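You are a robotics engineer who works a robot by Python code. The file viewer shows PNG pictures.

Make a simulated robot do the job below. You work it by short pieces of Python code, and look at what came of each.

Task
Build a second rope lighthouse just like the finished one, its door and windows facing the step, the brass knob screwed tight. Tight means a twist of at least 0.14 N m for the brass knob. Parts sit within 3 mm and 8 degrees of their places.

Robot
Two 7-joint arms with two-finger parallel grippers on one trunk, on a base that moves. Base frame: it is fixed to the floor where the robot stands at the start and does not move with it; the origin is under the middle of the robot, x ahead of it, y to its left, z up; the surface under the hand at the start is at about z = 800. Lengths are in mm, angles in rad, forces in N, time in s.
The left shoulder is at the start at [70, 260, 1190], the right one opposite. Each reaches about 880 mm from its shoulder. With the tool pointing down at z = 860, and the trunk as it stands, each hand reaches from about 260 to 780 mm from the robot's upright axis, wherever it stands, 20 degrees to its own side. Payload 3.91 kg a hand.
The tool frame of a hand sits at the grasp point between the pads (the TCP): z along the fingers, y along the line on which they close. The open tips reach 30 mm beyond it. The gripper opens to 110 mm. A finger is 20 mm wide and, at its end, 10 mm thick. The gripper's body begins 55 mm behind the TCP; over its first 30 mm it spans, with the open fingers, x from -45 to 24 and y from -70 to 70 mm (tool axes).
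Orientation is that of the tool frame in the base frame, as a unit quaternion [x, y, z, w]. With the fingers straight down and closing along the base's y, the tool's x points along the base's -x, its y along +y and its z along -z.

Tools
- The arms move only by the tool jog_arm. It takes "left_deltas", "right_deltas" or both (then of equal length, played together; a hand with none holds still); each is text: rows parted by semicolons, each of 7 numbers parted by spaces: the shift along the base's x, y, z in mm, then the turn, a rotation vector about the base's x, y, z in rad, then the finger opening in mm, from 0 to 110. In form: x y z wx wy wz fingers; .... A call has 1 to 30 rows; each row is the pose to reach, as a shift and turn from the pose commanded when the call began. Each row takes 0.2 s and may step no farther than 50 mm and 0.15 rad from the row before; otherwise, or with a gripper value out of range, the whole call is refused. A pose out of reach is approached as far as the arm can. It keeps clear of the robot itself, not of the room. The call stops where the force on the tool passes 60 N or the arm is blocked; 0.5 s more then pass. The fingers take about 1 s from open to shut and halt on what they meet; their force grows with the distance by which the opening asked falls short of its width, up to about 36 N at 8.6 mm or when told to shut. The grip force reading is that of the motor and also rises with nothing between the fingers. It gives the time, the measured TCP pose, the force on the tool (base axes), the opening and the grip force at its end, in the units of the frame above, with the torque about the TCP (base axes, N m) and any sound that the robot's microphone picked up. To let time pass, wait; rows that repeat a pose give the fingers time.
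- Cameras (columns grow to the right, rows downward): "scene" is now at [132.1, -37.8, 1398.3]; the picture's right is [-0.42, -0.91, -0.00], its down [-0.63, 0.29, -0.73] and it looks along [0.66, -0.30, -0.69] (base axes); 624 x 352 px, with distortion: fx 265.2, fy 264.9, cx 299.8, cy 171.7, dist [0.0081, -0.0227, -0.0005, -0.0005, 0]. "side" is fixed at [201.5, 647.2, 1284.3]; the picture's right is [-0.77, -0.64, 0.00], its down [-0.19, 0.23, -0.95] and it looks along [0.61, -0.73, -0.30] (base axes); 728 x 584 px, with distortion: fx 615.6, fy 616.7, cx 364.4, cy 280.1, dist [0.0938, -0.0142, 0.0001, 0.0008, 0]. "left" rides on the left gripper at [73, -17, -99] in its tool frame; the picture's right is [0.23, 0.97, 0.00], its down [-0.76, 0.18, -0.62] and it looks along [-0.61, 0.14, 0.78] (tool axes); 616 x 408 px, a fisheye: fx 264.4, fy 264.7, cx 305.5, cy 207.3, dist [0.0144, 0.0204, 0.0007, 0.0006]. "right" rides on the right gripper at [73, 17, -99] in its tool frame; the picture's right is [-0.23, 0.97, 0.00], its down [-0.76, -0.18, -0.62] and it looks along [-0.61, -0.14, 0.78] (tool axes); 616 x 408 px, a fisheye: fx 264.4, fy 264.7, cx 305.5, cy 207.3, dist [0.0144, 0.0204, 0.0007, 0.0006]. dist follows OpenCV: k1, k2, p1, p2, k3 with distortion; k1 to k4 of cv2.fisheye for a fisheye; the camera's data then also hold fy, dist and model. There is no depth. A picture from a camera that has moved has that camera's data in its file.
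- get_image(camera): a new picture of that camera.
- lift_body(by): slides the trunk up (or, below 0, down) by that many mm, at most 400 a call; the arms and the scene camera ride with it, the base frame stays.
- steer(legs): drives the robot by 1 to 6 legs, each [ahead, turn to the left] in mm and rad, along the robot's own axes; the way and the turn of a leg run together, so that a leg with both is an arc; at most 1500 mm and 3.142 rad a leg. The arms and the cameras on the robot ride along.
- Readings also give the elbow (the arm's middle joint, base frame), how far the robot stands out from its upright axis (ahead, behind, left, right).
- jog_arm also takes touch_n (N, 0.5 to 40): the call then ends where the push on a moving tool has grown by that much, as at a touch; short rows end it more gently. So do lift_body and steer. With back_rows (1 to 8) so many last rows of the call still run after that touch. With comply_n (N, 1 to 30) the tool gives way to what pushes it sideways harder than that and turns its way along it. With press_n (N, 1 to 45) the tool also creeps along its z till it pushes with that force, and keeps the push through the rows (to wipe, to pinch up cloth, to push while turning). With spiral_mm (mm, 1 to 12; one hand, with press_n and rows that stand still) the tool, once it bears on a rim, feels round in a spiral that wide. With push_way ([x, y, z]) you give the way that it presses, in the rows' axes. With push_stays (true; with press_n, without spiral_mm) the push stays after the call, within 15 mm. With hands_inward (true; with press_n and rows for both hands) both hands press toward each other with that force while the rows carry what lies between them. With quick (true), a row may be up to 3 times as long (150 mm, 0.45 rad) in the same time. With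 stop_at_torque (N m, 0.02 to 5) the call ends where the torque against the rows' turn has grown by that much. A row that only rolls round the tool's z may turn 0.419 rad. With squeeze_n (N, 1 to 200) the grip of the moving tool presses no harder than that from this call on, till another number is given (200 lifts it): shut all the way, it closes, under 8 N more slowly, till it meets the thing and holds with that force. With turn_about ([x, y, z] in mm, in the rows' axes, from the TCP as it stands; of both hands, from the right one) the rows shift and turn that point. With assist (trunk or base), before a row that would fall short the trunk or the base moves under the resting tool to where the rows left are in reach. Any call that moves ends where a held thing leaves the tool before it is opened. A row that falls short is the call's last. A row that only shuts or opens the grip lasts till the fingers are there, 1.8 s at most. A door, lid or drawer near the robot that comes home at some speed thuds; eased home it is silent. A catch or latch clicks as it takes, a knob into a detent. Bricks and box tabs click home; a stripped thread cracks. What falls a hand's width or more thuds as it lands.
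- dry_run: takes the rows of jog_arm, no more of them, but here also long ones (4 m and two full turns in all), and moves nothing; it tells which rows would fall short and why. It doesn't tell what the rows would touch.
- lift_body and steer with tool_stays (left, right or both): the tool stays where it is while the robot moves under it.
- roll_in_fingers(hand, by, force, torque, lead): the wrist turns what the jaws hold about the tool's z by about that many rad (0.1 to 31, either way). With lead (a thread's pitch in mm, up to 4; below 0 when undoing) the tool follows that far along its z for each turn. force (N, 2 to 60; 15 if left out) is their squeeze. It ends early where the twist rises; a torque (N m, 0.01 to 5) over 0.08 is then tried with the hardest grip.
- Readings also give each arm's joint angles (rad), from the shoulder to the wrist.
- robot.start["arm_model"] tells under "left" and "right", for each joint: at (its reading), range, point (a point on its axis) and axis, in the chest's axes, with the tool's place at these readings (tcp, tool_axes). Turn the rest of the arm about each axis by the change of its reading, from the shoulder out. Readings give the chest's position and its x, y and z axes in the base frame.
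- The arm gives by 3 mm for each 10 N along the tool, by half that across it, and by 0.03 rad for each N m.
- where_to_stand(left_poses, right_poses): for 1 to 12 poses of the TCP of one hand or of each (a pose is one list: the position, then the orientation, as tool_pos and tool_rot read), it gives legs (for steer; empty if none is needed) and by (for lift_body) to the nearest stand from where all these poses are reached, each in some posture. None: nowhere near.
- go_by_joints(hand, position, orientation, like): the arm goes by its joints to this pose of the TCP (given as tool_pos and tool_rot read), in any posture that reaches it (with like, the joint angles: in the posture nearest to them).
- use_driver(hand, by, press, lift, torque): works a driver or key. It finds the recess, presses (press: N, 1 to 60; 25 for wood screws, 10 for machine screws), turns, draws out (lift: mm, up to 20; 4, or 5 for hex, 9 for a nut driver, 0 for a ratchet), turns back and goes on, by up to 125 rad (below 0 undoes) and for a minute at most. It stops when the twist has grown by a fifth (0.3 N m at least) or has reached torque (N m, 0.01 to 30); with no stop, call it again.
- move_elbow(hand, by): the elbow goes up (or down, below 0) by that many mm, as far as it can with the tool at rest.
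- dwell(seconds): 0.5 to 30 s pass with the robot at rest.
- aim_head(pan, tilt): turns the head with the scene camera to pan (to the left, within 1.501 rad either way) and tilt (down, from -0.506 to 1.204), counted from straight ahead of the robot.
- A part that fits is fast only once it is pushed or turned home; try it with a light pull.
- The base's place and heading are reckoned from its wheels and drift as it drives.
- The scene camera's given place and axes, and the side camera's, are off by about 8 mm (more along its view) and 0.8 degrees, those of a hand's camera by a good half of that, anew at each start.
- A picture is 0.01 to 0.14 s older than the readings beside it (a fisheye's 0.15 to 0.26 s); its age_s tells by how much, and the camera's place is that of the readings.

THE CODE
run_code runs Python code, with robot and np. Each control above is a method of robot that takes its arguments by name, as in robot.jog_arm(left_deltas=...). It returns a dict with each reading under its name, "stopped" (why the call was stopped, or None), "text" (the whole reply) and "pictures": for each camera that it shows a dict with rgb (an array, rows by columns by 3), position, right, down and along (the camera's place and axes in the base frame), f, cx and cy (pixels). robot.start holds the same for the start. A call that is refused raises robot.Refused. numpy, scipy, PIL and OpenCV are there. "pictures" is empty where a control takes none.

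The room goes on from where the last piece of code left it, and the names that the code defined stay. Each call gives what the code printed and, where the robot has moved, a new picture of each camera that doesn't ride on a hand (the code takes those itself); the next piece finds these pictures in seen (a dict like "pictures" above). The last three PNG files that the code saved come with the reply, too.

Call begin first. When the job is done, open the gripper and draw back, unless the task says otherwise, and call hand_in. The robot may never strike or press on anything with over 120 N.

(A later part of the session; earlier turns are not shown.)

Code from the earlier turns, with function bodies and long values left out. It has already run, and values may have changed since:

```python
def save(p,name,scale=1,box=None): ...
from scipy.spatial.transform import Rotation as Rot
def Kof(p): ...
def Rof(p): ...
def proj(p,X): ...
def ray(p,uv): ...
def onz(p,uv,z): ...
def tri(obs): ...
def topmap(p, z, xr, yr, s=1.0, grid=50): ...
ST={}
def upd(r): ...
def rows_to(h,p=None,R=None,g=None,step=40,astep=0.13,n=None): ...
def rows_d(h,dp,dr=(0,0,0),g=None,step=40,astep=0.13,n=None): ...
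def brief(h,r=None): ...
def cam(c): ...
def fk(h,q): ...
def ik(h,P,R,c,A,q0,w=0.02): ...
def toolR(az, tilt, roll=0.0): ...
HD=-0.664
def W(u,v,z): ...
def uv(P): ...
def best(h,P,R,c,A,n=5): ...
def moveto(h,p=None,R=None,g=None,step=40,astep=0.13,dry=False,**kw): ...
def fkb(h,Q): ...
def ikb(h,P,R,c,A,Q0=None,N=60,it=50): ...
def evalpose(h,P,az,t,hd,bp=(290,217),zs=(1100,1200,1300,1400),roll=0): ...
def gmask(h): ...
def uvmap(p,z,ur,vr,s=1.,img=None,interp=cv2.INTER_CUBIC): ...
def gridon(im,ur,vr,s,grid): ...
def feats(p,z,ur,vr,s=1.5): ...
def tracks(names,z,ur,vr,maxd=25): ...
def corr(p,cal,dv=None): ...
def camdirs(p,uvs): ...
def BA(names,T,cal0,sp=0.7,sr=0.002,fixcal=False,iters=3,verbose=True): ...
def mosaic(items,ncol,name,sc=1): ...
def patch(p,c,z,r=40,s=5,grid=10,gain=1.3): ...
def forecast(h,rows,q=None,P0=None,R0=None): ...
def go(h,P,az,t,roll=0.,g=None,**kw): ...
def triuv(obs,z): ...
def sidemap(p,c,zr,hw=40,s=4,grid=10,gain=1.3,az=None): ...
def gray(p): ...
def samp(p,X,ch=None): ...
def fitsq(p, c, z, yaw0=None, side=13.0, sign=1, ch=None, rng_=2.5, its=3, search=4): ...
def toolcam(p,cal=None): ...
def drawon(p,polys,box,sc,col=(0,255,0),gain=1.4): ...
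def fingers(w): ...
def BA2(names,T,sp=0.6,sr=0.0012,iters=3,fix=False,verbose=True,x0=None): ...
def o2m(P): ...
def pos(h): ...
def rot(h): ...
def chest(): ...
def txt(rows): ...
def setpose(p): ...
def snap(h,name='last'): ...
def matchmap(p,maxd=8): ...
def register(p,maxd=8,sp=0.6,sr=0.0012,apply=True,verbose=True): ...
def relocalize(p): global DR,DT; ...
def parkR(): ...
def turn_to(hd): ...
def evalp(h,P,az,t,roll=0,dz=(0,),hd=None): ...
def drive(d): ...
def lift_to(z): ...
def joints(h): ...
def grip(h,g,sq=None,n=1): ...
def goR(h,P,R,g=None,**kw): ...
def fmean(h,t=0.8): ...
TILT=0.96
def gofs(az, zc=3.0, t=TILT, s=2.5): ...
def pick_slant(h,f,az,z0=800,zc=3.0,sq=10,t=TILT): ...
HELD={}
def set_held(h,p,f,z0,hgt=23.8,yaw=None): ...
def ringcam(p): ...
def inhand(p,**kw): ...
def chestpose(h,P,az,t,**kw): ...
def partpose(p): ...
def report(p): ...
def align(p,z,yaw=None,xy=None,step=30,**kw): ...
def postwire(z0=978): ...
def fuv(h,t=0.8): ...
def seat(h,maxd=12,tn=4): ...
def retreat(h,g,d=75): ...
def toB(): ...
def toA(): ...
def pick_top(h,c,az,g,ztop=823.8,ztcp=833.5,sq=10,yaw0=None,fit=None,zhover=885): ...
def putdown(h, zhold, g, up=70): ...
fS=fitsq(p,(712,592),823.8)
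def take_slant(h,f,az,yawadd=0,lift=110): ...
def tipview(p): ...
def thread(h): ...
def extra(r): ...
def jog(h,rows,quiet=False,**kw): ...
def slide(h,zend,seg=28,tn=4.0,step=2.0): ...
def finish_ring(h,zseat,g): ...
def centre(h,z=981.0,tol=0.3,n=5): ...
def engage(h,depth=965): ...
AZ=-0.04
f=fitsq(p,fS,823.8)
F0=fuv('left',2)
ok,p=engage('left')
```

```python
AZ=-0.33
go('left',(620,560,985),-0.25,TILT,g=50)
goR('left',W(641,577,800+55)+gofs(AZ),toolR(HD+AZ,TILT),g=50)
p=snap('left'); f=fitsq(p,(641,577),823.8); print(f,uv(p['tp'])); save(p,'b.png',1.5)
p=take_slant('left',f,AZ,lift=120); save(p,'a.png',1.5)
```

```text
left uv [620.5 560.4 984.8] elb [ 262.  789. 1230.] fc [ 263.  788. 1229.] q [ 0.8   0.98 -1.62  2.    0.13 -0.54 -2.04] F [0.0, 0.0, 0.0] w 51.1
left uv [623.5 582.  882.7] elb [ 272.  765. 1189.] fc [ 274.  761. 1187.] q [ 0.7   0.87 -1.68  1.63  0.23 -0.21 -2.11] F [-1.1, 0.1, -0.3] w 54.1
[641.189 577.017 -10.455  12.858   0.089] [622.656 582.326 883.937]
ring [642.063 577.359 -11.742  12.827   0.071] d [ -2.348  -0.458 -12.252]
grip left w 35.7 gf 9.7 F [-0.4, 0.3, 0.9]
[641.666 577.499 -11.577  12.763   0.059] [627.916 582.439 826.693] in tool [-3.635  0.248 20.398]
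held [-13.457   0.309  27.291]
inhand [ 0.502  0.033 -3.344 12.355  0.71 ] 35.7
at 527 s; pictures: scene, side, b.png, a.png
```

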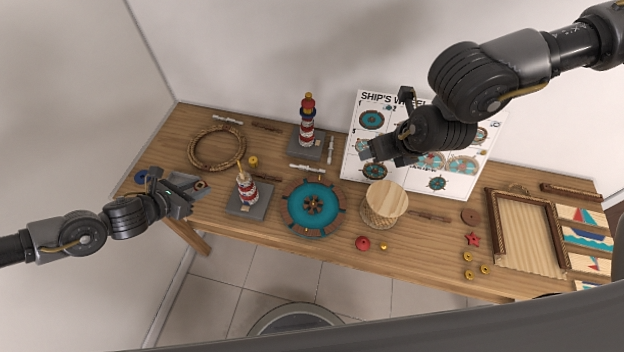

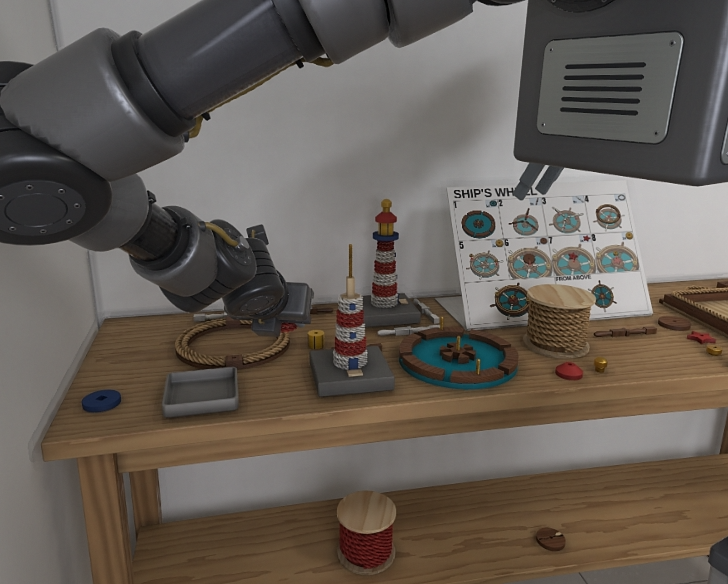

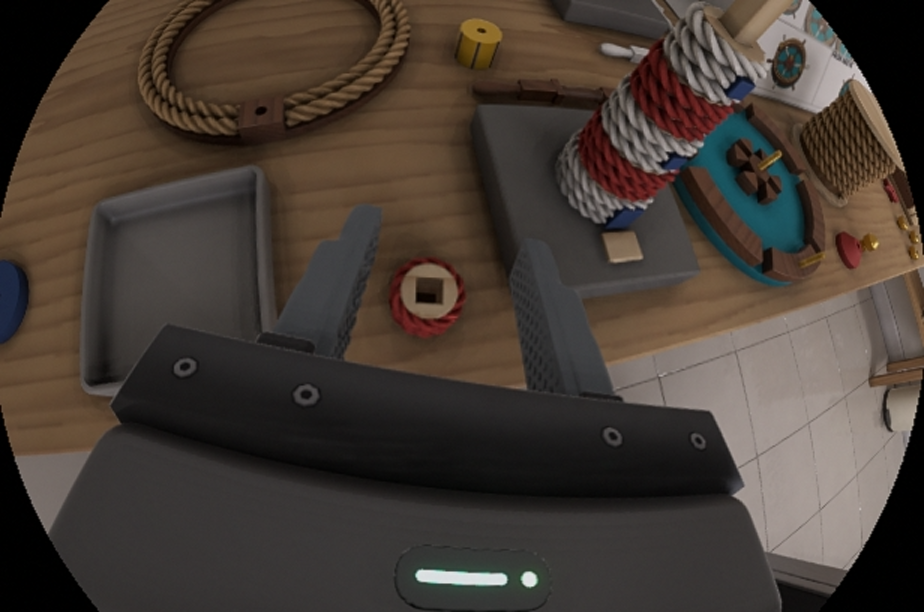

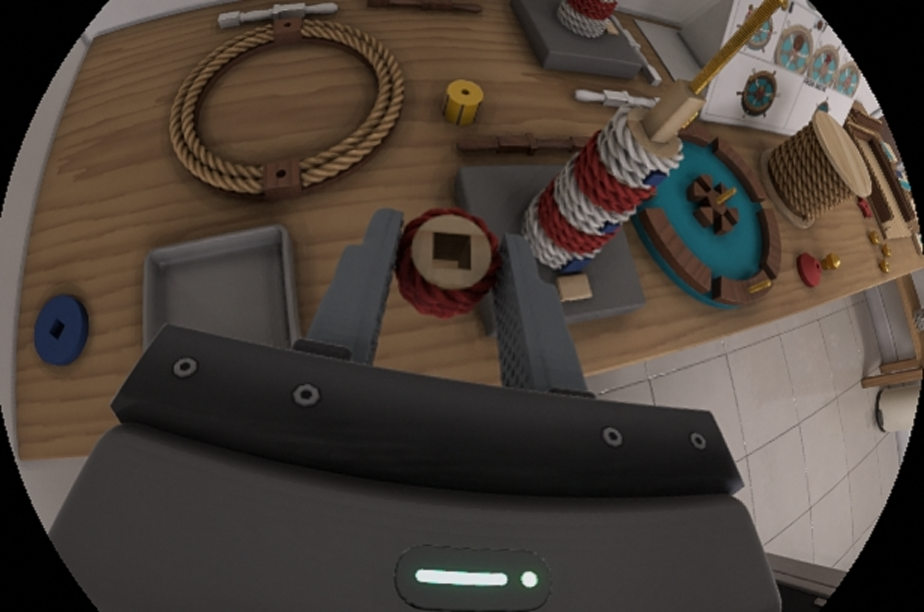

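```python
go('left',(690,570,1030),-0.13,TILT)
go('left',(690,550,1095),-0.13,TILT)
go('left',(680,478,1095),-0.13,TILT)
p=snap('left'); register(p); print(inhand(p)); report(p)
p=thread('left')
```

```text
left uv [ 690.   569.2 1031.2] elb [ 317.  784. 1247.] fc [ 313.  781. 1244.] q [ 0.97  0.89 -1.58  1.96 -0.06 -0.68 -1.79] F [0.7, 0.0, -0.6] w 35.7
left uv [ 689.2  550.3 1095.1] elb [ 330.  795. 1278.] fc [ 331.  789. 1279.] q [ 1.1   0.89 -1.53  2.11 -0.32 -0.79 -1.58] F [-0.6, -0.3, 0.2] w 35.7
left uv [ 680.5  477.2 1093.9] elb [ 376.  764. 1257.] fc [ 374.  761. 1256.] q [ 1.09  0.74 -1.57  2.19 -0.34 -1.01 -1.5 ] F [0.6, 0.2, -0.3] w 35.7
reg n 95 inl 63 med 0.38 d uvz [-1.19  0.97  0.59] mrad [1.4 0.6 0. ]
[ 0.511 -0.    -4.105 12.258  0.665]
part uvz [ 694.66  475.18 1067.14] err [2.51 6.73] rot(u,v,z) deg [-0.53 -0.15 -0.17]
left uv [ 679.7  470.8 1069.4] elb [ 370.  755. 1233.] fc [ 367.  753. 1232.] q [ 1.    0.73 -1.58  2.15 -0.18 -1.02 -1.68] F [0.1, 0.5, 0.0] w 35.7
reg n 107 inl 78 med 0.42 d uvz [-0.12  0.96  0.3 ] mrad [ 0.8 -0.8  1.1]
part uvz [ 692.33  469.37 1042.95] err [0.18 0.92] rot(u,v,z) deg [-0.1  -0.01 -0.2 ]
left uv [ 678.4  469.3 1036.9] elb [ 357.  748. 1204.] fc [ 357.  744. 1207.] q [ 0.91  0.71 -1.6   2.09  0.03 -0.98 -1.88] F [0.4, -0.1, 0.5] w 35.7
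reg n 126 inl 93 med 0.4 d uvz [-0.62  0.43  0.1 ] mrad [-0.2  0.4  0.6]
part uvz [ 691.64  468.56 1010.15] err [-0.51  0.11] rot(u,v,z) deg [-0.07  0.08 -0.19]
inhand [-0.009 -0.017  0.432 12.715  0.077]
left uv [ 677.5  470.1 1009.7] elb [ 348.  740. 1188.] fc [ 350.  736. 1191.] q [ 0.86  0.7  -1.62  2.02  0.14 -0.93 -1.98] F [-0.1, -0.7, -0.6] w 35.7
reg n 104 inl 74 med 0.45 d uvz [-0.12  1.37  0.29] mrad [0.7 0.1 1.5]
part uvz [691.48 468.44 982.08] err [-0.67 -0.01] rot(u,v,z) deg [-0.03 -0.08 -0.13]
at 539 s; pictures: scene, side, a.png
```

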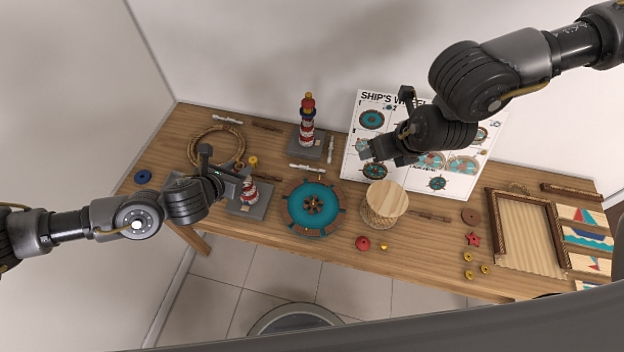

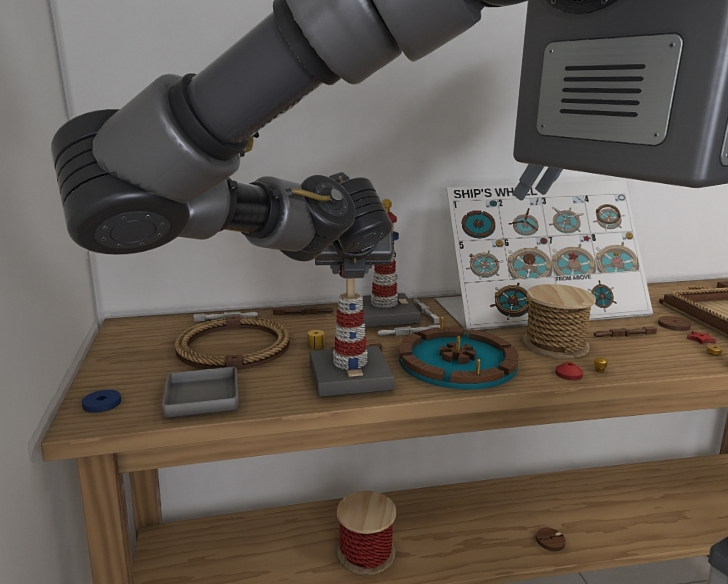

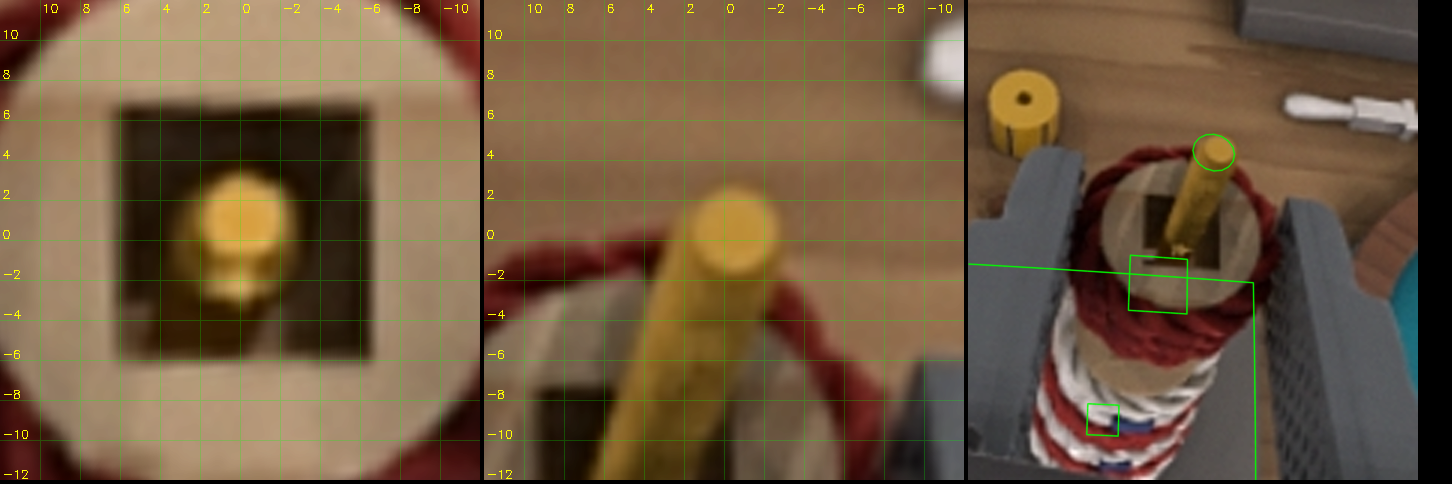

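```python
POST=np.array([692.25,468.25])
F0=fuv('left',2); print('F0',F0)
ok,p=engage('left')
if ok: print(finish_ring('left',947.2,56))
```

```text
F0 [-0.236 -0.185  0.2  ]
part uvz [692.56 468.16 981.62] err [ 0.31 -0.09] rot(u,v,z) deg [-0.07 -0.03 -0.16]
part uvz [692.82 468.02 980.91] err [ 0.57 -0.23] rot(u,v,z) deg [-0.05  0.05 -0.18]
part uvz [692.21 468.02 981.2 ] err [-0.04 -0.23] rot(u,v,z) deg [-0.05 -0.01 -0.18]
dF [-0.1 -0.1  0. ]
part uvz [691.57 468.66 965.02] err [-0.68  0.41] rot(u,v,z) deg [-0.05 -0.04 -0.15]
inhand [-0.104  0.029 -0.259 12.695  0.351]
part uvz [691.78 468.4  953.  ] err [-0.47  0.15] rot(u,v,z) deg [-0.06 -0.01 -0.17]
   dF [ 0.   0.6 -0.9]
  STOP stopped in row 8 (left hand): the force on the tool changed by as much as w [679.1 469.2 974.8] [-1.3, 0.3, 0.3]
part uvz [691.75 468.24 947.96] err [-0.5  -0.01] rot(u,v,z) deg [-0.04 -0.04 -0.11]
   dF [-0.5  2.3 -0.1]
grip left w 55.8 gf 0.1 F [0.7, 0.6, 0.4]
reg n 86 inl 61 med 0.54 d uvz [-1.24  0.85 -0.08] mrad [1.8 0.2 0.5]
True
at 560 s; pictures: scene, side, b.png, a.png
```

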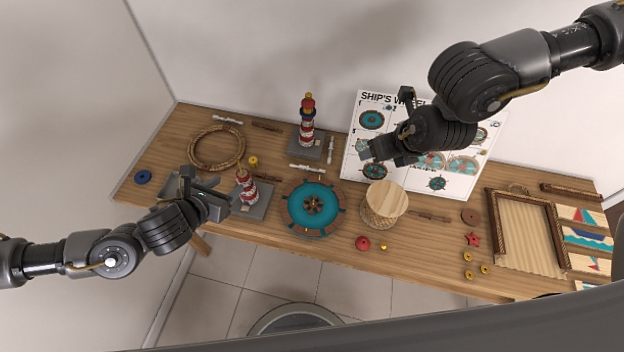

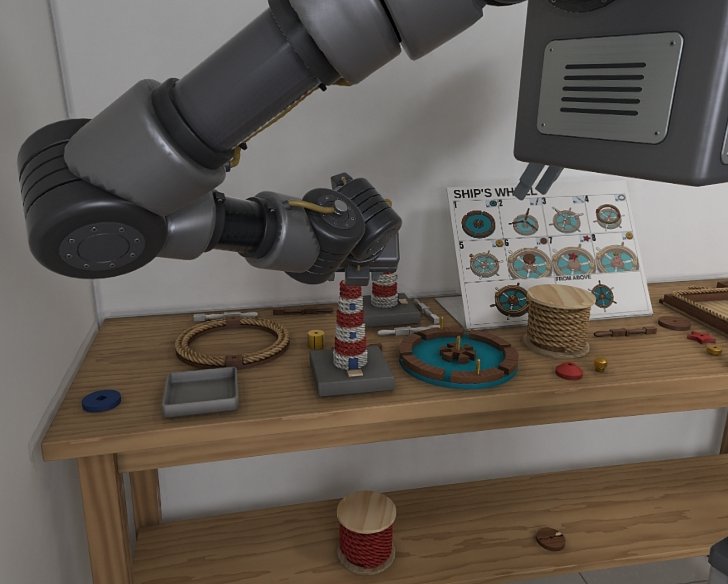

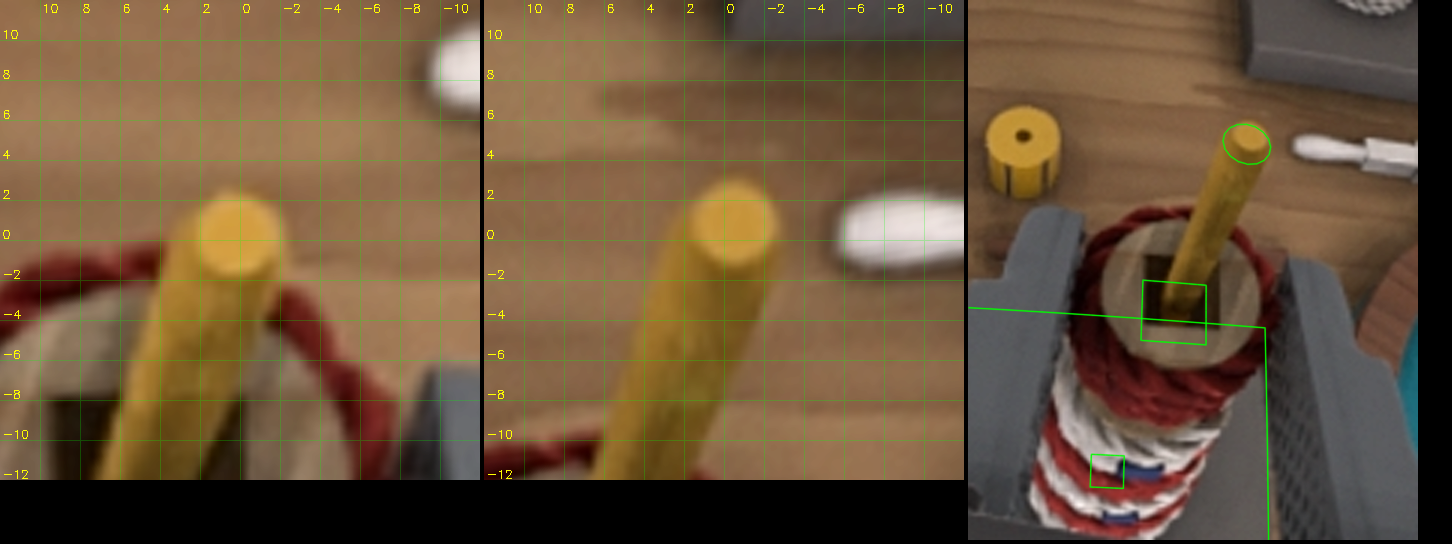

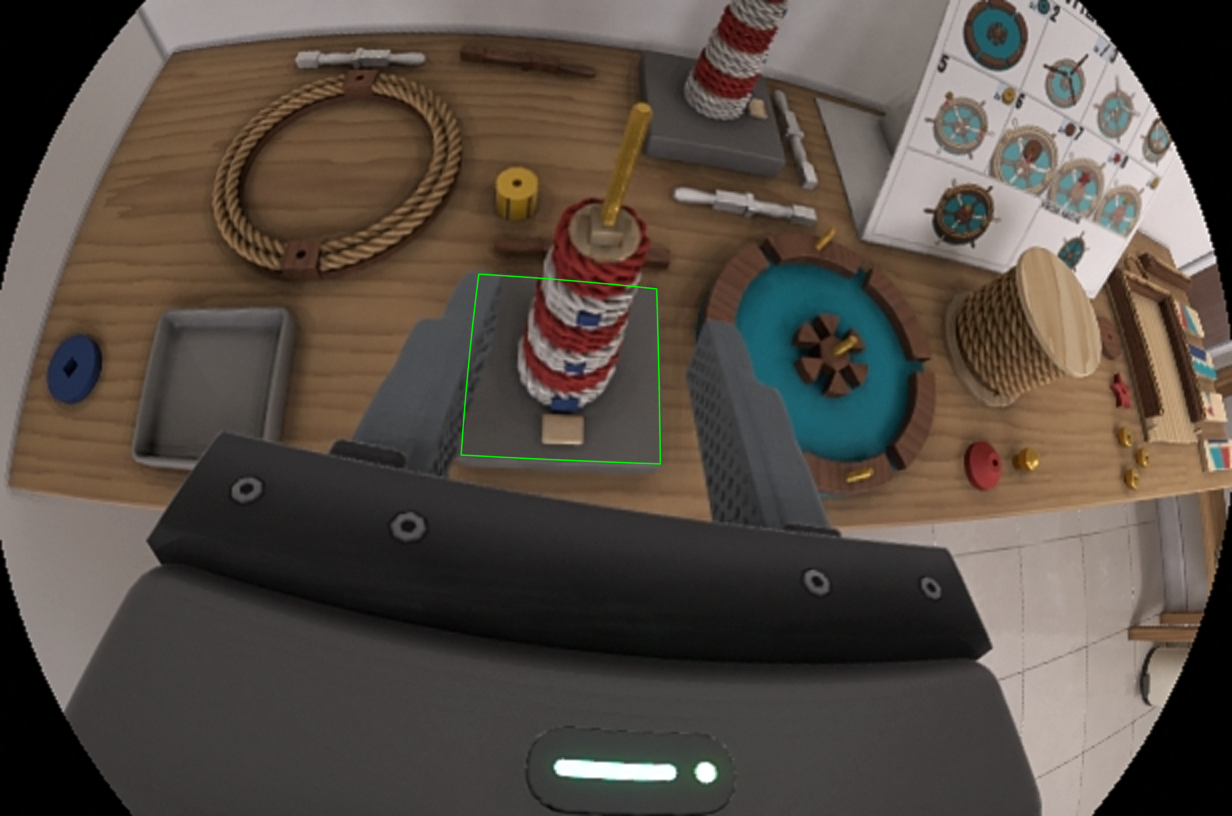

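```python
go('left',(650,570,1060),-0.1,TILT)
go('left',(720,660,1100),0.2,0.5)
def leanR(camaz,lean):
    # fingers down, camera toward camaz, tool leaning away from the camera's side
    return toolR(HD+camaz,-lean)
def evalR(h,P,R,dz,hd=None,q0=None):
    c,A=chest()
    if hd is not None: A=Rot.from_rotvec([0,0,hd]).as_matrix()
    for z in dz:
        Q,err,mg,pts=ikb(h,W(*P),R,np.r_[c[:2],z],A,N=200)
        ok=(err<2)&(pts[:,3,2]>950)&(Q[:,2]<-1)
        if ok.any():
            i=np.argmax(np.where(ok,mg,-1)); print('  hd',hd,'z%d m%.2f elb%s j5%s j6%s q%s'%(z,mg[i],uv(pts[i,3]).round(),uv(pts[i,4]).round(),uv(pts[i,5]).round(),Q[i].round(1)))
        else: print('  hd',hd,z,'X',err.min().round())
for hd in(None,-0.5,-0.8): evalR('left',(681,856,831),leanR(-1.45,0.12),(1150,1250),hd)
print('lantern'); 
for hd in(None,-0.5,-0.8): evalR('left',(831,510,836),leanR(0,0),(1150,1250),hd)
print('post top')
for hd in(None,-0.5): evalR('left',(692,469,1075),leanR(0,0),(1300,1400),hd)
```

```text
left uv [ 650.   570.8 1058.4] elb [ 289.  801. 1272.] fc [ 291.  797. 1270.] q [ 1.02  0.98 -1.65  2.14 -0.04 -0.77 -1.75] F [0.5, 0.4, 0.3] w 55.8
left uv [ 721.3  661.8 1100.2] elb [ 407.  777. 1367.] fc [ 405.  771. 1366.] q [ 1.49  0.74 -1.64  1.71 -1.09 -0.44 -0.86] F [0.3, 0.6, -1.0] w 55.8
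  hd None z1150 m0.05 elb[ 477.  714. 1176.] j5[ 678.  787. 1082.] j6[ 684.  833. 1020.] q[ 1.7  0.5 -2.5  0.9 -1.   0.5 -2.9]
  hd None z1250 m0.09 elb[ 492.  690. 1183.] j5[ 680.  785. 1080.] j6[ 684.  833. 1020.] q[ 1.5  0.4 -2.5  0.6 -0.9  0.6 -2.9]
  hd -0.5 z1150 m0.12 elb[ 473.  760. 1188.] j5[ 682.  803. 1091.] j6[ 684.  833. 1020.] q[ 1.8  0.9 -2.4  1.1 -1.1  0.3 -2.9]
  hd -0.5 z1250 m0.11 elb[ 493.  746. 1216.] j5[ 682.  804. 1091.] j6[ 684.  833. 1020.] q[ 1.5  0.8 -2.3  0.9 -0.9  0.3 -2.9]
  hd -0.8 z1150 m0.03 elb[ 466.  785. 1172.] j5[ 685.  820. 1096.] j6[ 684.  833. 1020.] q[ 2.1  1.4 -2.5  1.3 -1.2  0.1 -3. ]
  hd -0.8 z1250 m0.10 elb[ 504.  769. 1239.] j5[ 683.  813. 1094.] j6[ 684.  833. 1020.] q[ 1.7  1.3 -2.5  1.2 -0.9  0.1 -2.9]
lantern
  hd None z1150 m0.22 elb[ 583.  499. 1148.] j5[ 807.  469. 1087.] j6[ 831.  510. 1026.] q[ 1.6 -0.2 -2.3  0.6 -1.1  0.7 -1. ]
  hd None 1250 X 0.0
  hd -0.5 z1150 m0.35 elb[ 613.  579. 1182.] j5[ 813.  490. 1099.] j6[ 831.  510. 1026.] q[ 1.7  0.3 -2.2  1.1 -1.1  0.4 -0.8]
  hd -0.5 z1250 m0.40 elb[ 618.  560. 1201.] j5[ 819.  493. 1101.] j6[ 831.  510. 1026.] q[ 1.5  0.2 -2.1  0.9 -1.1  0.3 -1. ]
  hd -0.8 z1150 m0.31 elb[ 653.  631. 1205.] j5[ 819.  501. 1102.] j6[ 831.  510. 1026.] q[ 1.8  0.8 -2.3  1.5 -1.1  0.2 -0.7]
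  hd -0.8 z1250 m0.45 elb[ 663.  621. 1225.] j5[ 827.  506. 1103.] j6[ 831.  510. 1026.] q[ 1.5  0.7 -2.1  1.4 -1.   0.1 -0.8]
post top
  hd None z1300 m0.42 elb[ 521.  612. 1436.] j5[ 668.  458. 1338.] j6[ 692.  469. 1265.] q[ 2.   0.2 -2.1  1.7 -1.1  0.3 -0.4]
  hd None z1400 m0.42 elb[ 543.  615. 1455.] j5[ 681.  463. 1342.] j6[ 692.  469. 1265.] q[ 1.8  0.2 -2.1  1.6 -1.   0.2 -0.5]
  hd -0.5 z1300 m0.35 elb[ 557.  644. 1431.] j5[ 674.  463. 1340.] j6[ 692.  469. 1265.] q[ 2.   0.5 -2.1  1.9 -1.1  0.2 -0.3]
  hd -0.5 z1400 m0.40 elb[ 580.  643. 1454.] j5[ 688.  468. 1342.] j6[ 692.  469. 1265.] q[ 1.8  0.4 -2.1  1.8 -1.1  0.1 -0.4]
at 564 s; pictures: scene, side
```

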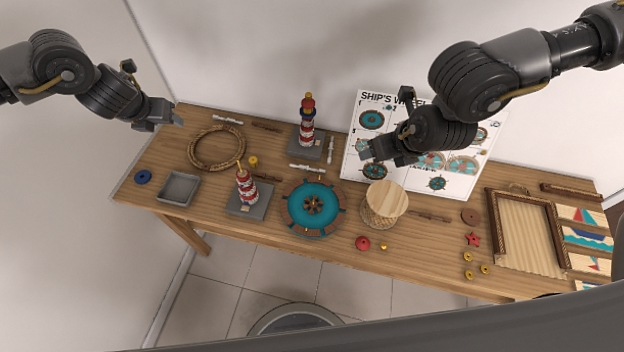

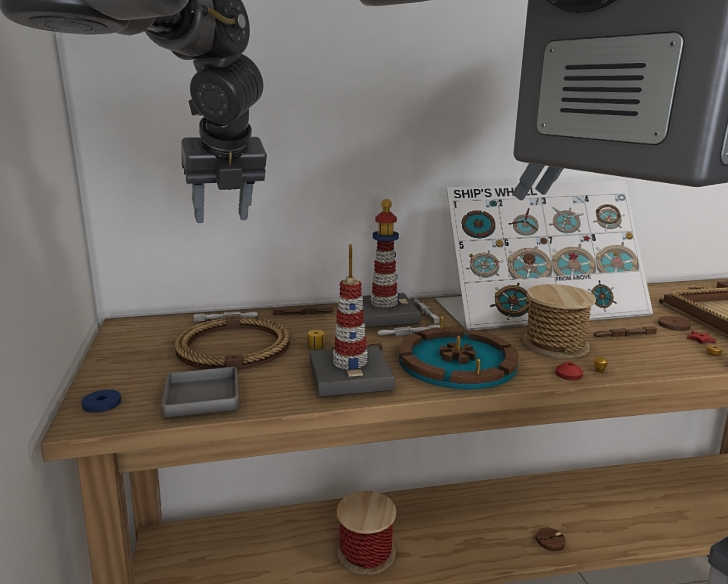

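```python
parkR()
turn_to(-0.5)
go('left',(720,680,1110),0.0,0.2)
p=snap('left'); relocalize(p); register(p)
lift_to(1250)
RB=leanR(-1.3,0.12)
goR('left',W(690,760,940),RB,g=72)
p=snap('left'); register(p,apply=False); save(p,'a.png',1.5)
bl=lambda p:p['rgb'][...,2].astype(float)
print(fitsq(p,(681.3,859.8),808,np.radians(-37),ch=bl(p)),np.array([uv(j) for j in joints('left')]).round())
```

```text
right uv [ 775.2   65.3 1276.2] elb [ 692. -162. 1582.] fc [ 699. -164. 1575.] q [ 2.28  0.7  -2.12  2.04 -1.28  0.44 -0.42] F [0.6, -0.7, -0.1] w 64.4
[293.6, 3.2, -0.495] None [660.0, 284.0, 564.0, 562.0] L [ 802.  561. 1100.] R [ 745.  -36. 1276.]
left uv [ 719.3  682.5 1109.6] elb [ 452.  776. 1398.] fc [ 455.  775. 1394.] q [ 1.57  0.95 -1.68  1.62 -1.28 -0.1  -1.07] F [-0.2, 0.6, 0.6] w 55.8
reg n 98 inl 43 med 2.06 d uvz [-0.73  1.56 -0.03] mrad [-0.1 -0.1  0.4]
DR -0.0009 DT [0.  1.3 0. ]
reg n 79 inl 48 med 0.59 d uvz [ 0.02 -0.04 -0.02] mrad [-0.1 -0.2 -0.3]
trunk [296.2, 2.7, 1251.4] None L [719. 683. 959.] R [ 744.  -35. 1125.]
left uv [688.7 761.4 940.1] elb [ 478.  757. 1281.] fc [ 475.  763. 1266.] q [ 1.76  0.85 -2.11  1.4  -1.27  0.09 -2.5 ] F [0.4, 0.3, 0.7] w 71.8
reg n 7 inl 4 med 0.87 d uvz [ 0.42 -0.03  0.21] mrad [-0.3 -0.4 -0.1]
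[681.518 859.303 -33.877  12.52    0.122] [[ 270.  380. 1247.]
 [ 258.  451. 1247.]
 [ 316.  547. 1261.]
 [ 477.  759. 1282.]
 [ 695.  722. 1204.]
 [ 695.  738. 1128.]
 [ 693.  744. 1073.]]
at 575 s; pictures: scene, side, a.png
```

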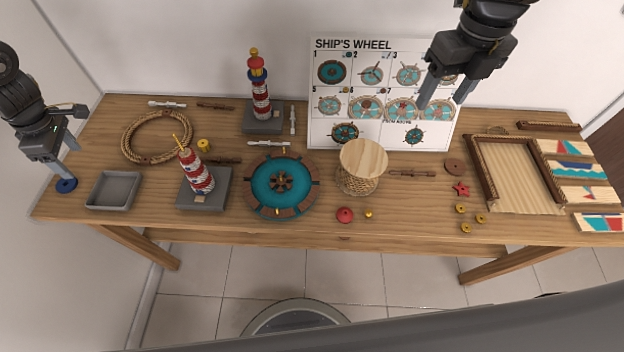

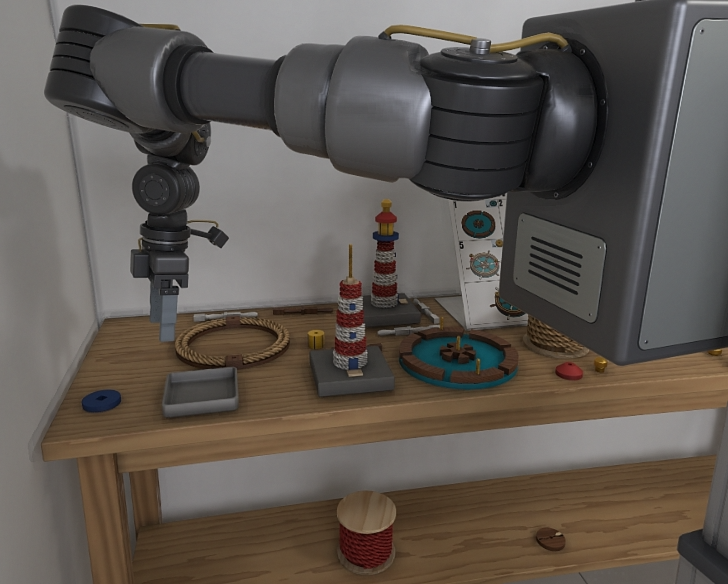

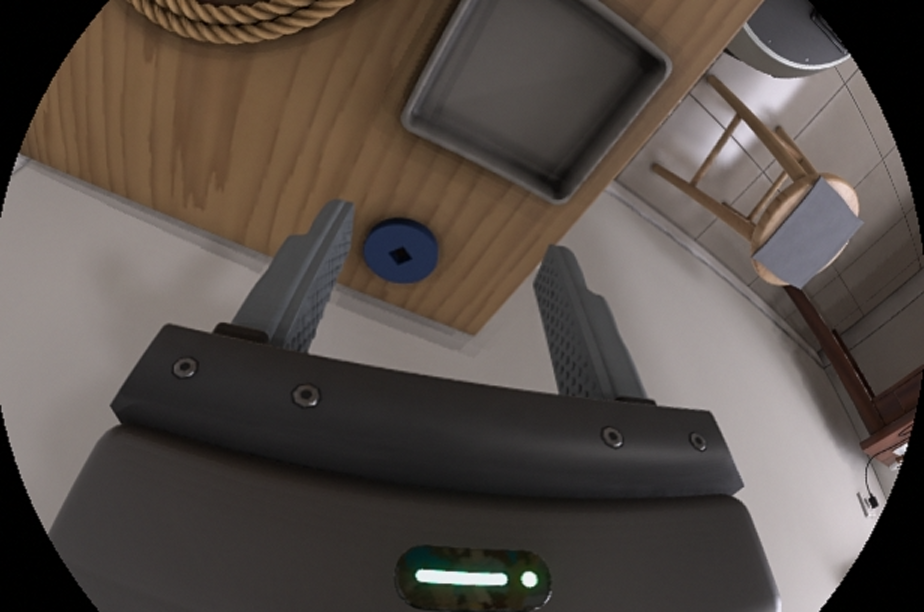

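```python
zt=RB.as_matrix()[:,2]
Tb=W(681.5,859.4,804)-27*zt
goR('left',np.r_[Tb[:2],872],RB,g=72,step=20)
p=snap('left'); f=fitsq(p,(681.5,859.4),808,np.radians(-35),ch=bl(p)); print(f,uv(p['tp']))
Tb=W(f[0],f[1],804)-27*zt; d=np.r_[Tb[:2],837]-p['tp']; print(uv(d))
r=jog('left',rows_d('left',d,(RB*p['tR'].inv()).as_rotvec(),step=4),touch_n=4,quiet=True); assert not r['stopped']
r=jog('left',rows_d('left',(0,0,-9),step=0.7),touch_n=3.5,quiet=True)
p=snap('left'); f=fitsq(p,f,808,np.radians(f[2]),ch=bl(p)); print(f,uv(p['tp']),p['tR'].inv().apply(W(f[0],f[1],804)-p['tp'])); save(p,'a.png',2)
```

```text
left uv [683.5 855.5 871. ] elb [ 486.  755. 1232.] fc [ 485.  755. 1234.] q [ 1.58  0.83 -2.2   0.98 -1.09  0.22 -2.81] F [0.3, 0.0, 0.2] w 71.8
[681.452 858.574 -35.042  12.795   0.075] [682.085 854.326 869.779]
[  0.231   1.134 -32.779]
[682.857 858.957 -34.621  12.784   0.052] [683.228 856.861 829.634] [ 0.805 -0.186 25.709]
at 584 s; pictures: scene, side, a.png
```

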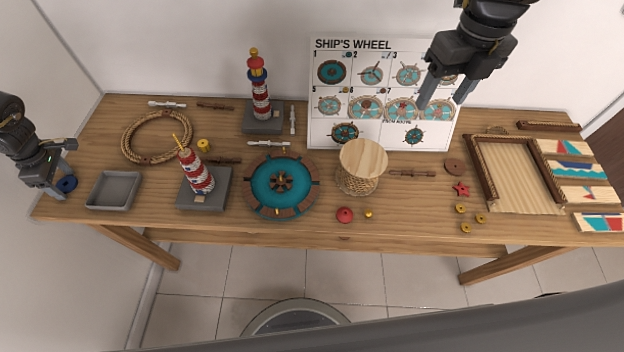

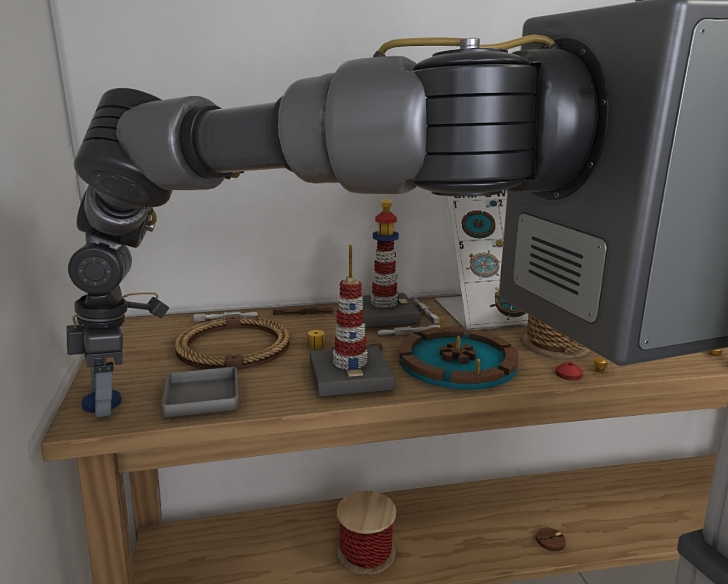

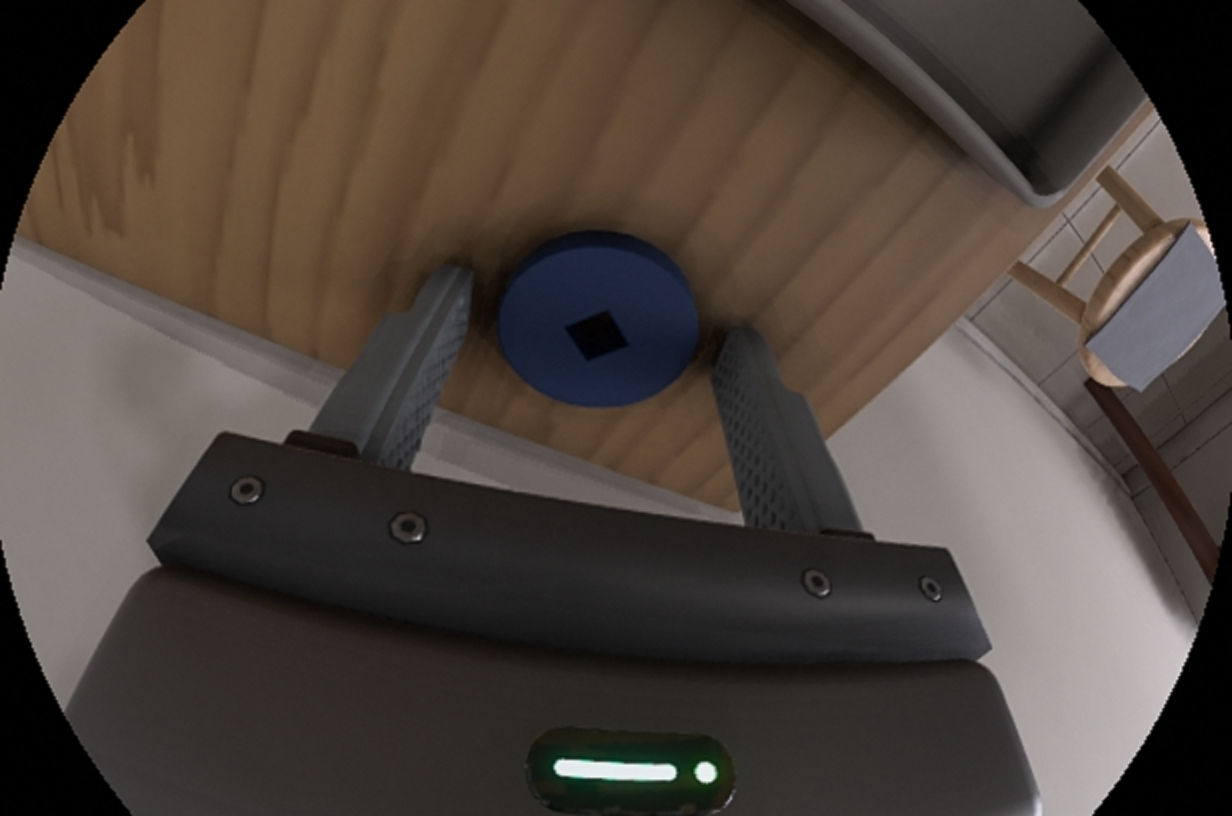

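```python
print(fuv('left',1.2))
jog('left',rows_d('left',(0,0,0.8)),quiet=True)
grip('left',0,10)
p=snap('left'); f=fitsq(p,f,808,np.radians(f[2]),ch=bl(p)); print(f,uv(p['tp']),ST['left_force'])
set_held('left',p,f,800,hgt=8,yaw=f[2])
jog('left',rows_d('left',W(0,-15,70),step=15),quiet=True)
p=snap('left'); print(inhand(p,ch=bl(p)),ST['left_width']); save(p,'a.png',1.5)
save(patch(ringcam(p),(0,0),8,32,8,5,2.0),'b.png')
```

```text
[2.017 0.183 2.4  ]
grip left w 53.5 gf 9.0 F [-0.6, -0.7, 0.1]
[681.364 858.446 -34.742  12.915   0.062] [682.388 856.496 830.03 ] [0.4, 0.6, -0.2]
held [ 1.251  0.388 30.082]
[-0.01  -0.149 -0.342 12.943  0.22 ] 53.0
at 590 s; pictures: scene, side, a.png, b.png
```

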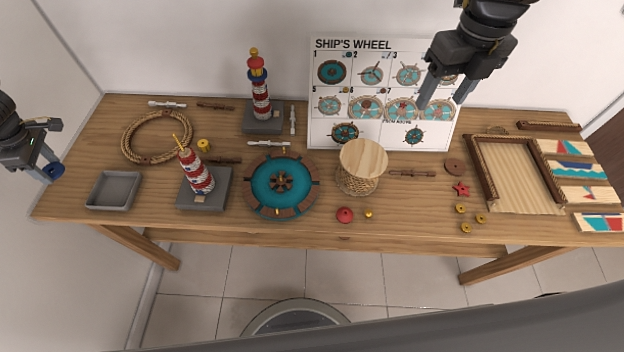

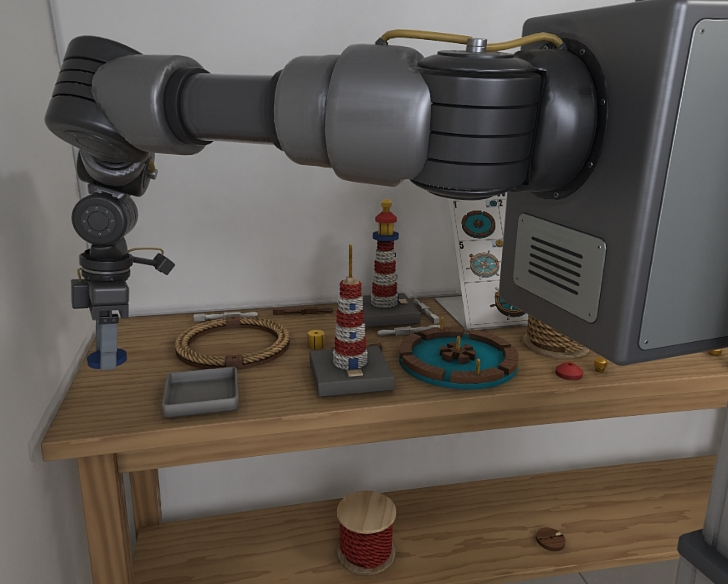

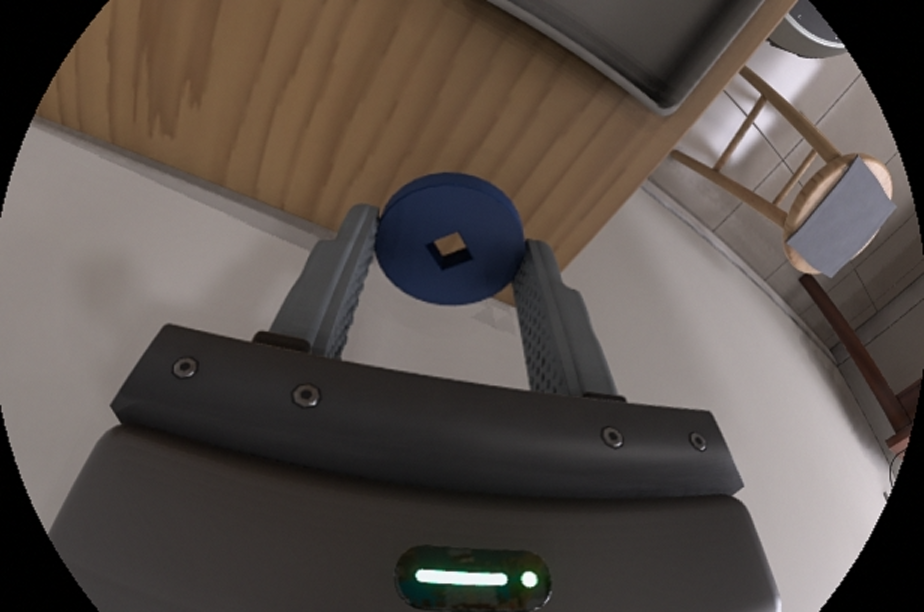

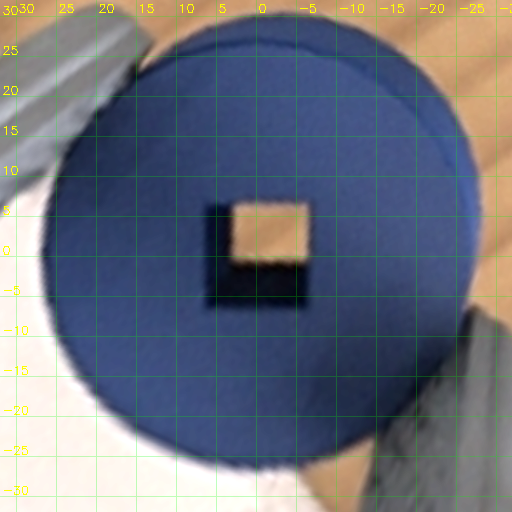

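```python
goR('left',W(720,680,960),RB,step=30)
lift_to(1380)
goR('left',W(730,620,1110),leanR(0.6,0.12),step=30)
goR('left',W(700,500,1110),leanR(2.44,0.12),step=30)
HELD['left']['R']=HELD['left']['R']*Rot.from_rotvec([0,0,np.pi])
p=snap('left'); register(p); report(p); print(inhand(p,ch=bl(p)))
align(p,1040); p=snap('left'); register(p); report(p)
save(drawon(p,postwire(),(0,0,616,408),2,gain=1.1),'a.png')
```

```text
left uv [720.6 679.8 959.2] elb [ 518.  726. 1302.] fc [ 516.  726. 1291.] q [ 1.78  0.7  -2.1   1.47 -1.29  0.11 -2.3 ] F [-0.2, 0.0, -1.4] w 53.0
trunk [296.1, 1.4, 1377.7] None L [ 721.  681. 1086.] R [ 745.  -35. 1251.]
left uv [ 729.4  619.6 1110.9] elb [ 534.  702. 1443.] fc [ 533.  712. 1407.] q [ 1.83  0.63 -2.1   1.44 -1.27  0.37 -0.35] F [1.4, 0.0, -0.7] w 53.0
left uv [ 698.7  499.3 1109.3] elb [ 537.  705. 1432.] fc [ 537.  707. 1407.] q [ 1.77  0.64 -1.89  1.91 -1.22  0.04  1.97] F [0.8, 0.4, -0.7] w 53.0
reg n 48 inl 33 med 0.46 d uvz [-0.28  0.09  0.04] mrad [ 0.7 -0.4 -0.9]
part uvz [ 700.06  499.13 1079.14] err [ 7.81 30.88] rot(u,v,z) deg [-0.31 -0.28 -0.87]
[-0.501  0.092 -0.407 13.203  0.196]
left uv [ 692.   468.4 1071.9] elb [ 555.  682. 1401.] fc [ 558.  682. 1403.] q [ 1.68  0.57 -1.9   1.92 -1.19 -0.06  2.05] F [-0.1, -0.4, 0.1] w 53.0
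reg n 54 inl 33 med 0.56 d uvz [1.2  0.24 0.05] mrad [-0.3 -1.8  0.2]
part uvz [ 692.51  467.89 1040.8 ] err [ 0.26 -0.36] rot(u,v,z) deg [ 0.22 -0.08 -0.12]
at 602 s; pictures: scene, side, a.png
```

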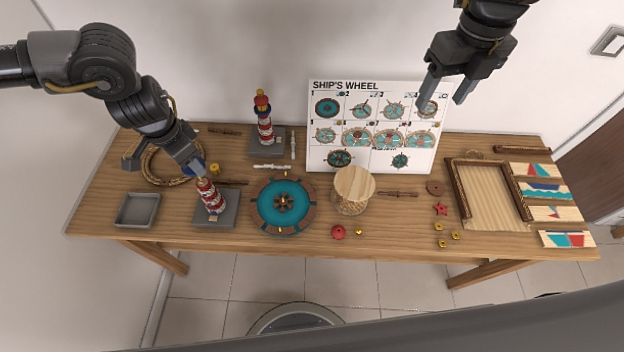

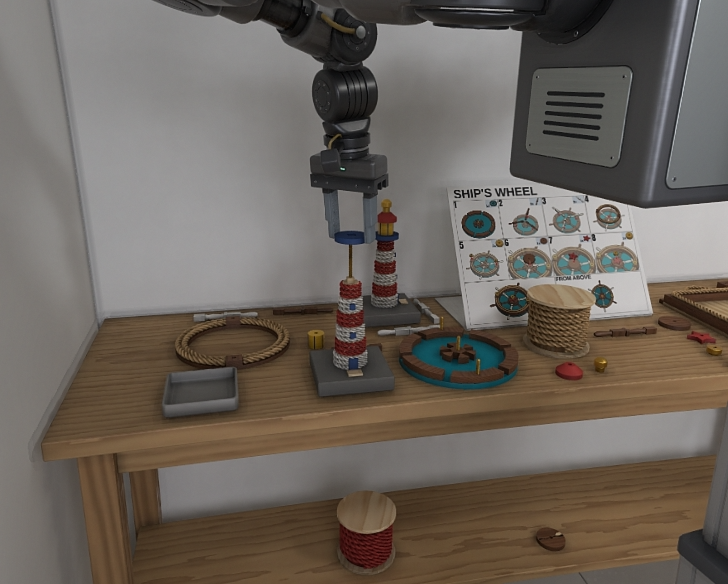

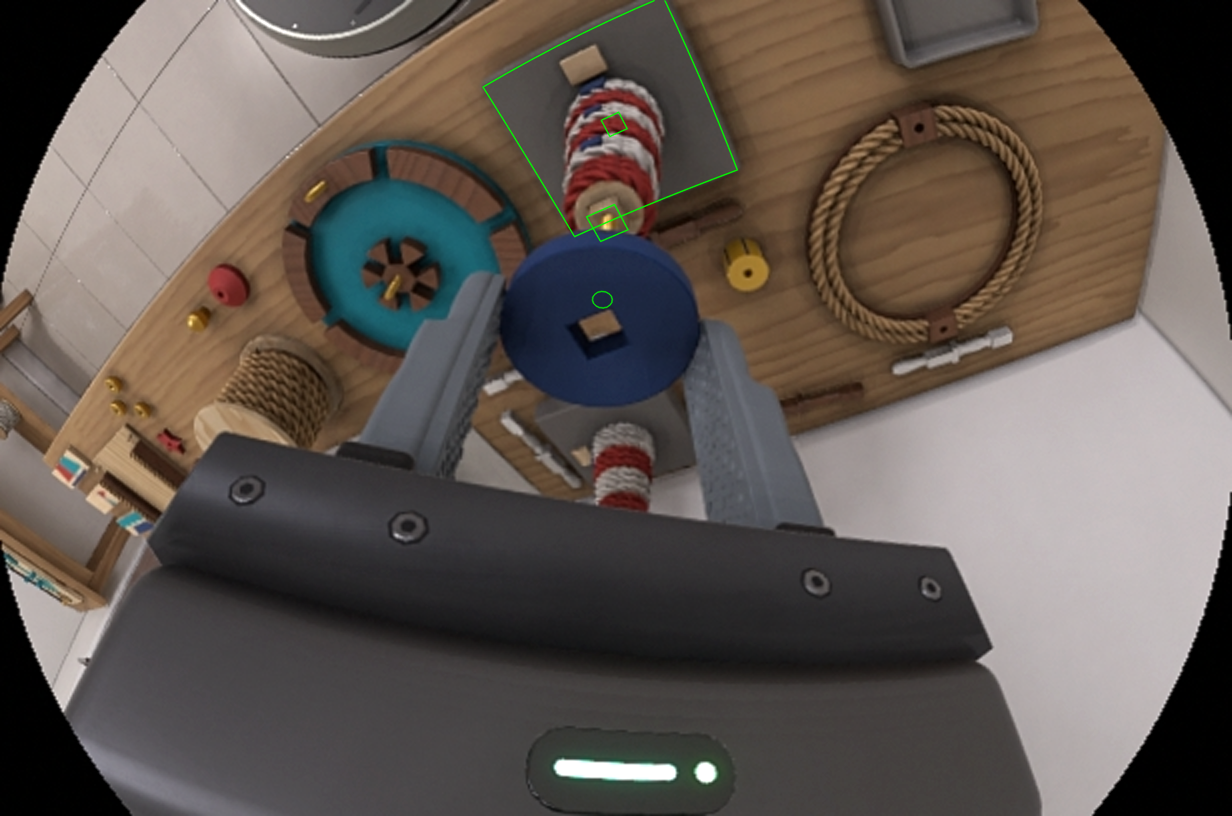

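```python
a=patch(ringcam(p),(0,0),8,32,7.5,5,2.0)
align(p,1025,step=3,touch_n=3.5); p=snap('left'); register(p); report(p); b=tipview(p)
align(p,983,step=3,touch_n=3.5); p=snap('left'); register(p); report(p); c=tipview(p)
mosaic([a,b,c,patch(ringcam(p),(0,0),8,12,20,2,2.0),drawon(p,postwire(),(230,90,380,250),3)],3,'a.png')
```

```text
left uv [ 692.5  468.8 1054.1] elb [ 555.  685. 1392.] fc [ 559.  682. 1391.] q [ 1.66  0.57 -1.93  1.91 -1.15 -0.08  2.03] F [-0.6, -0.2, 0.1] w 53.0
reg n 48 inl 31 med 0.5 d uvz [ 0.73 -0.03  0.07] mrad [-0.2 -1.2 -1. ]
part uvz [ 692.27  468.81 1023.9 ] err [0.02 0.56] rot(u,v,z) deg [-0.34 -0.06 -0.13]
left uv [ 692.6  466.7 1013.8] elb [ 564.  679. 1365.] fc [ 564.  677. 1365.] q [ 1.58  0.55 -1.95  1.86 -1.11 -0.14  1.99] F [0.1, -0.9, 0.1] w 53.0
reg n 51 inl 37 med 0.46 d uvz [ 0.37 -0.39 -0.13] mrad [ 0.2 -1.5 -1.9]
part uvz [692.53 467.1  983.29] err [ 0.28 -1.15] rot(u,v,z) deg [ 0.14  0.05 -0.11]
at 608 s; pictures: scene, side, a.png
```

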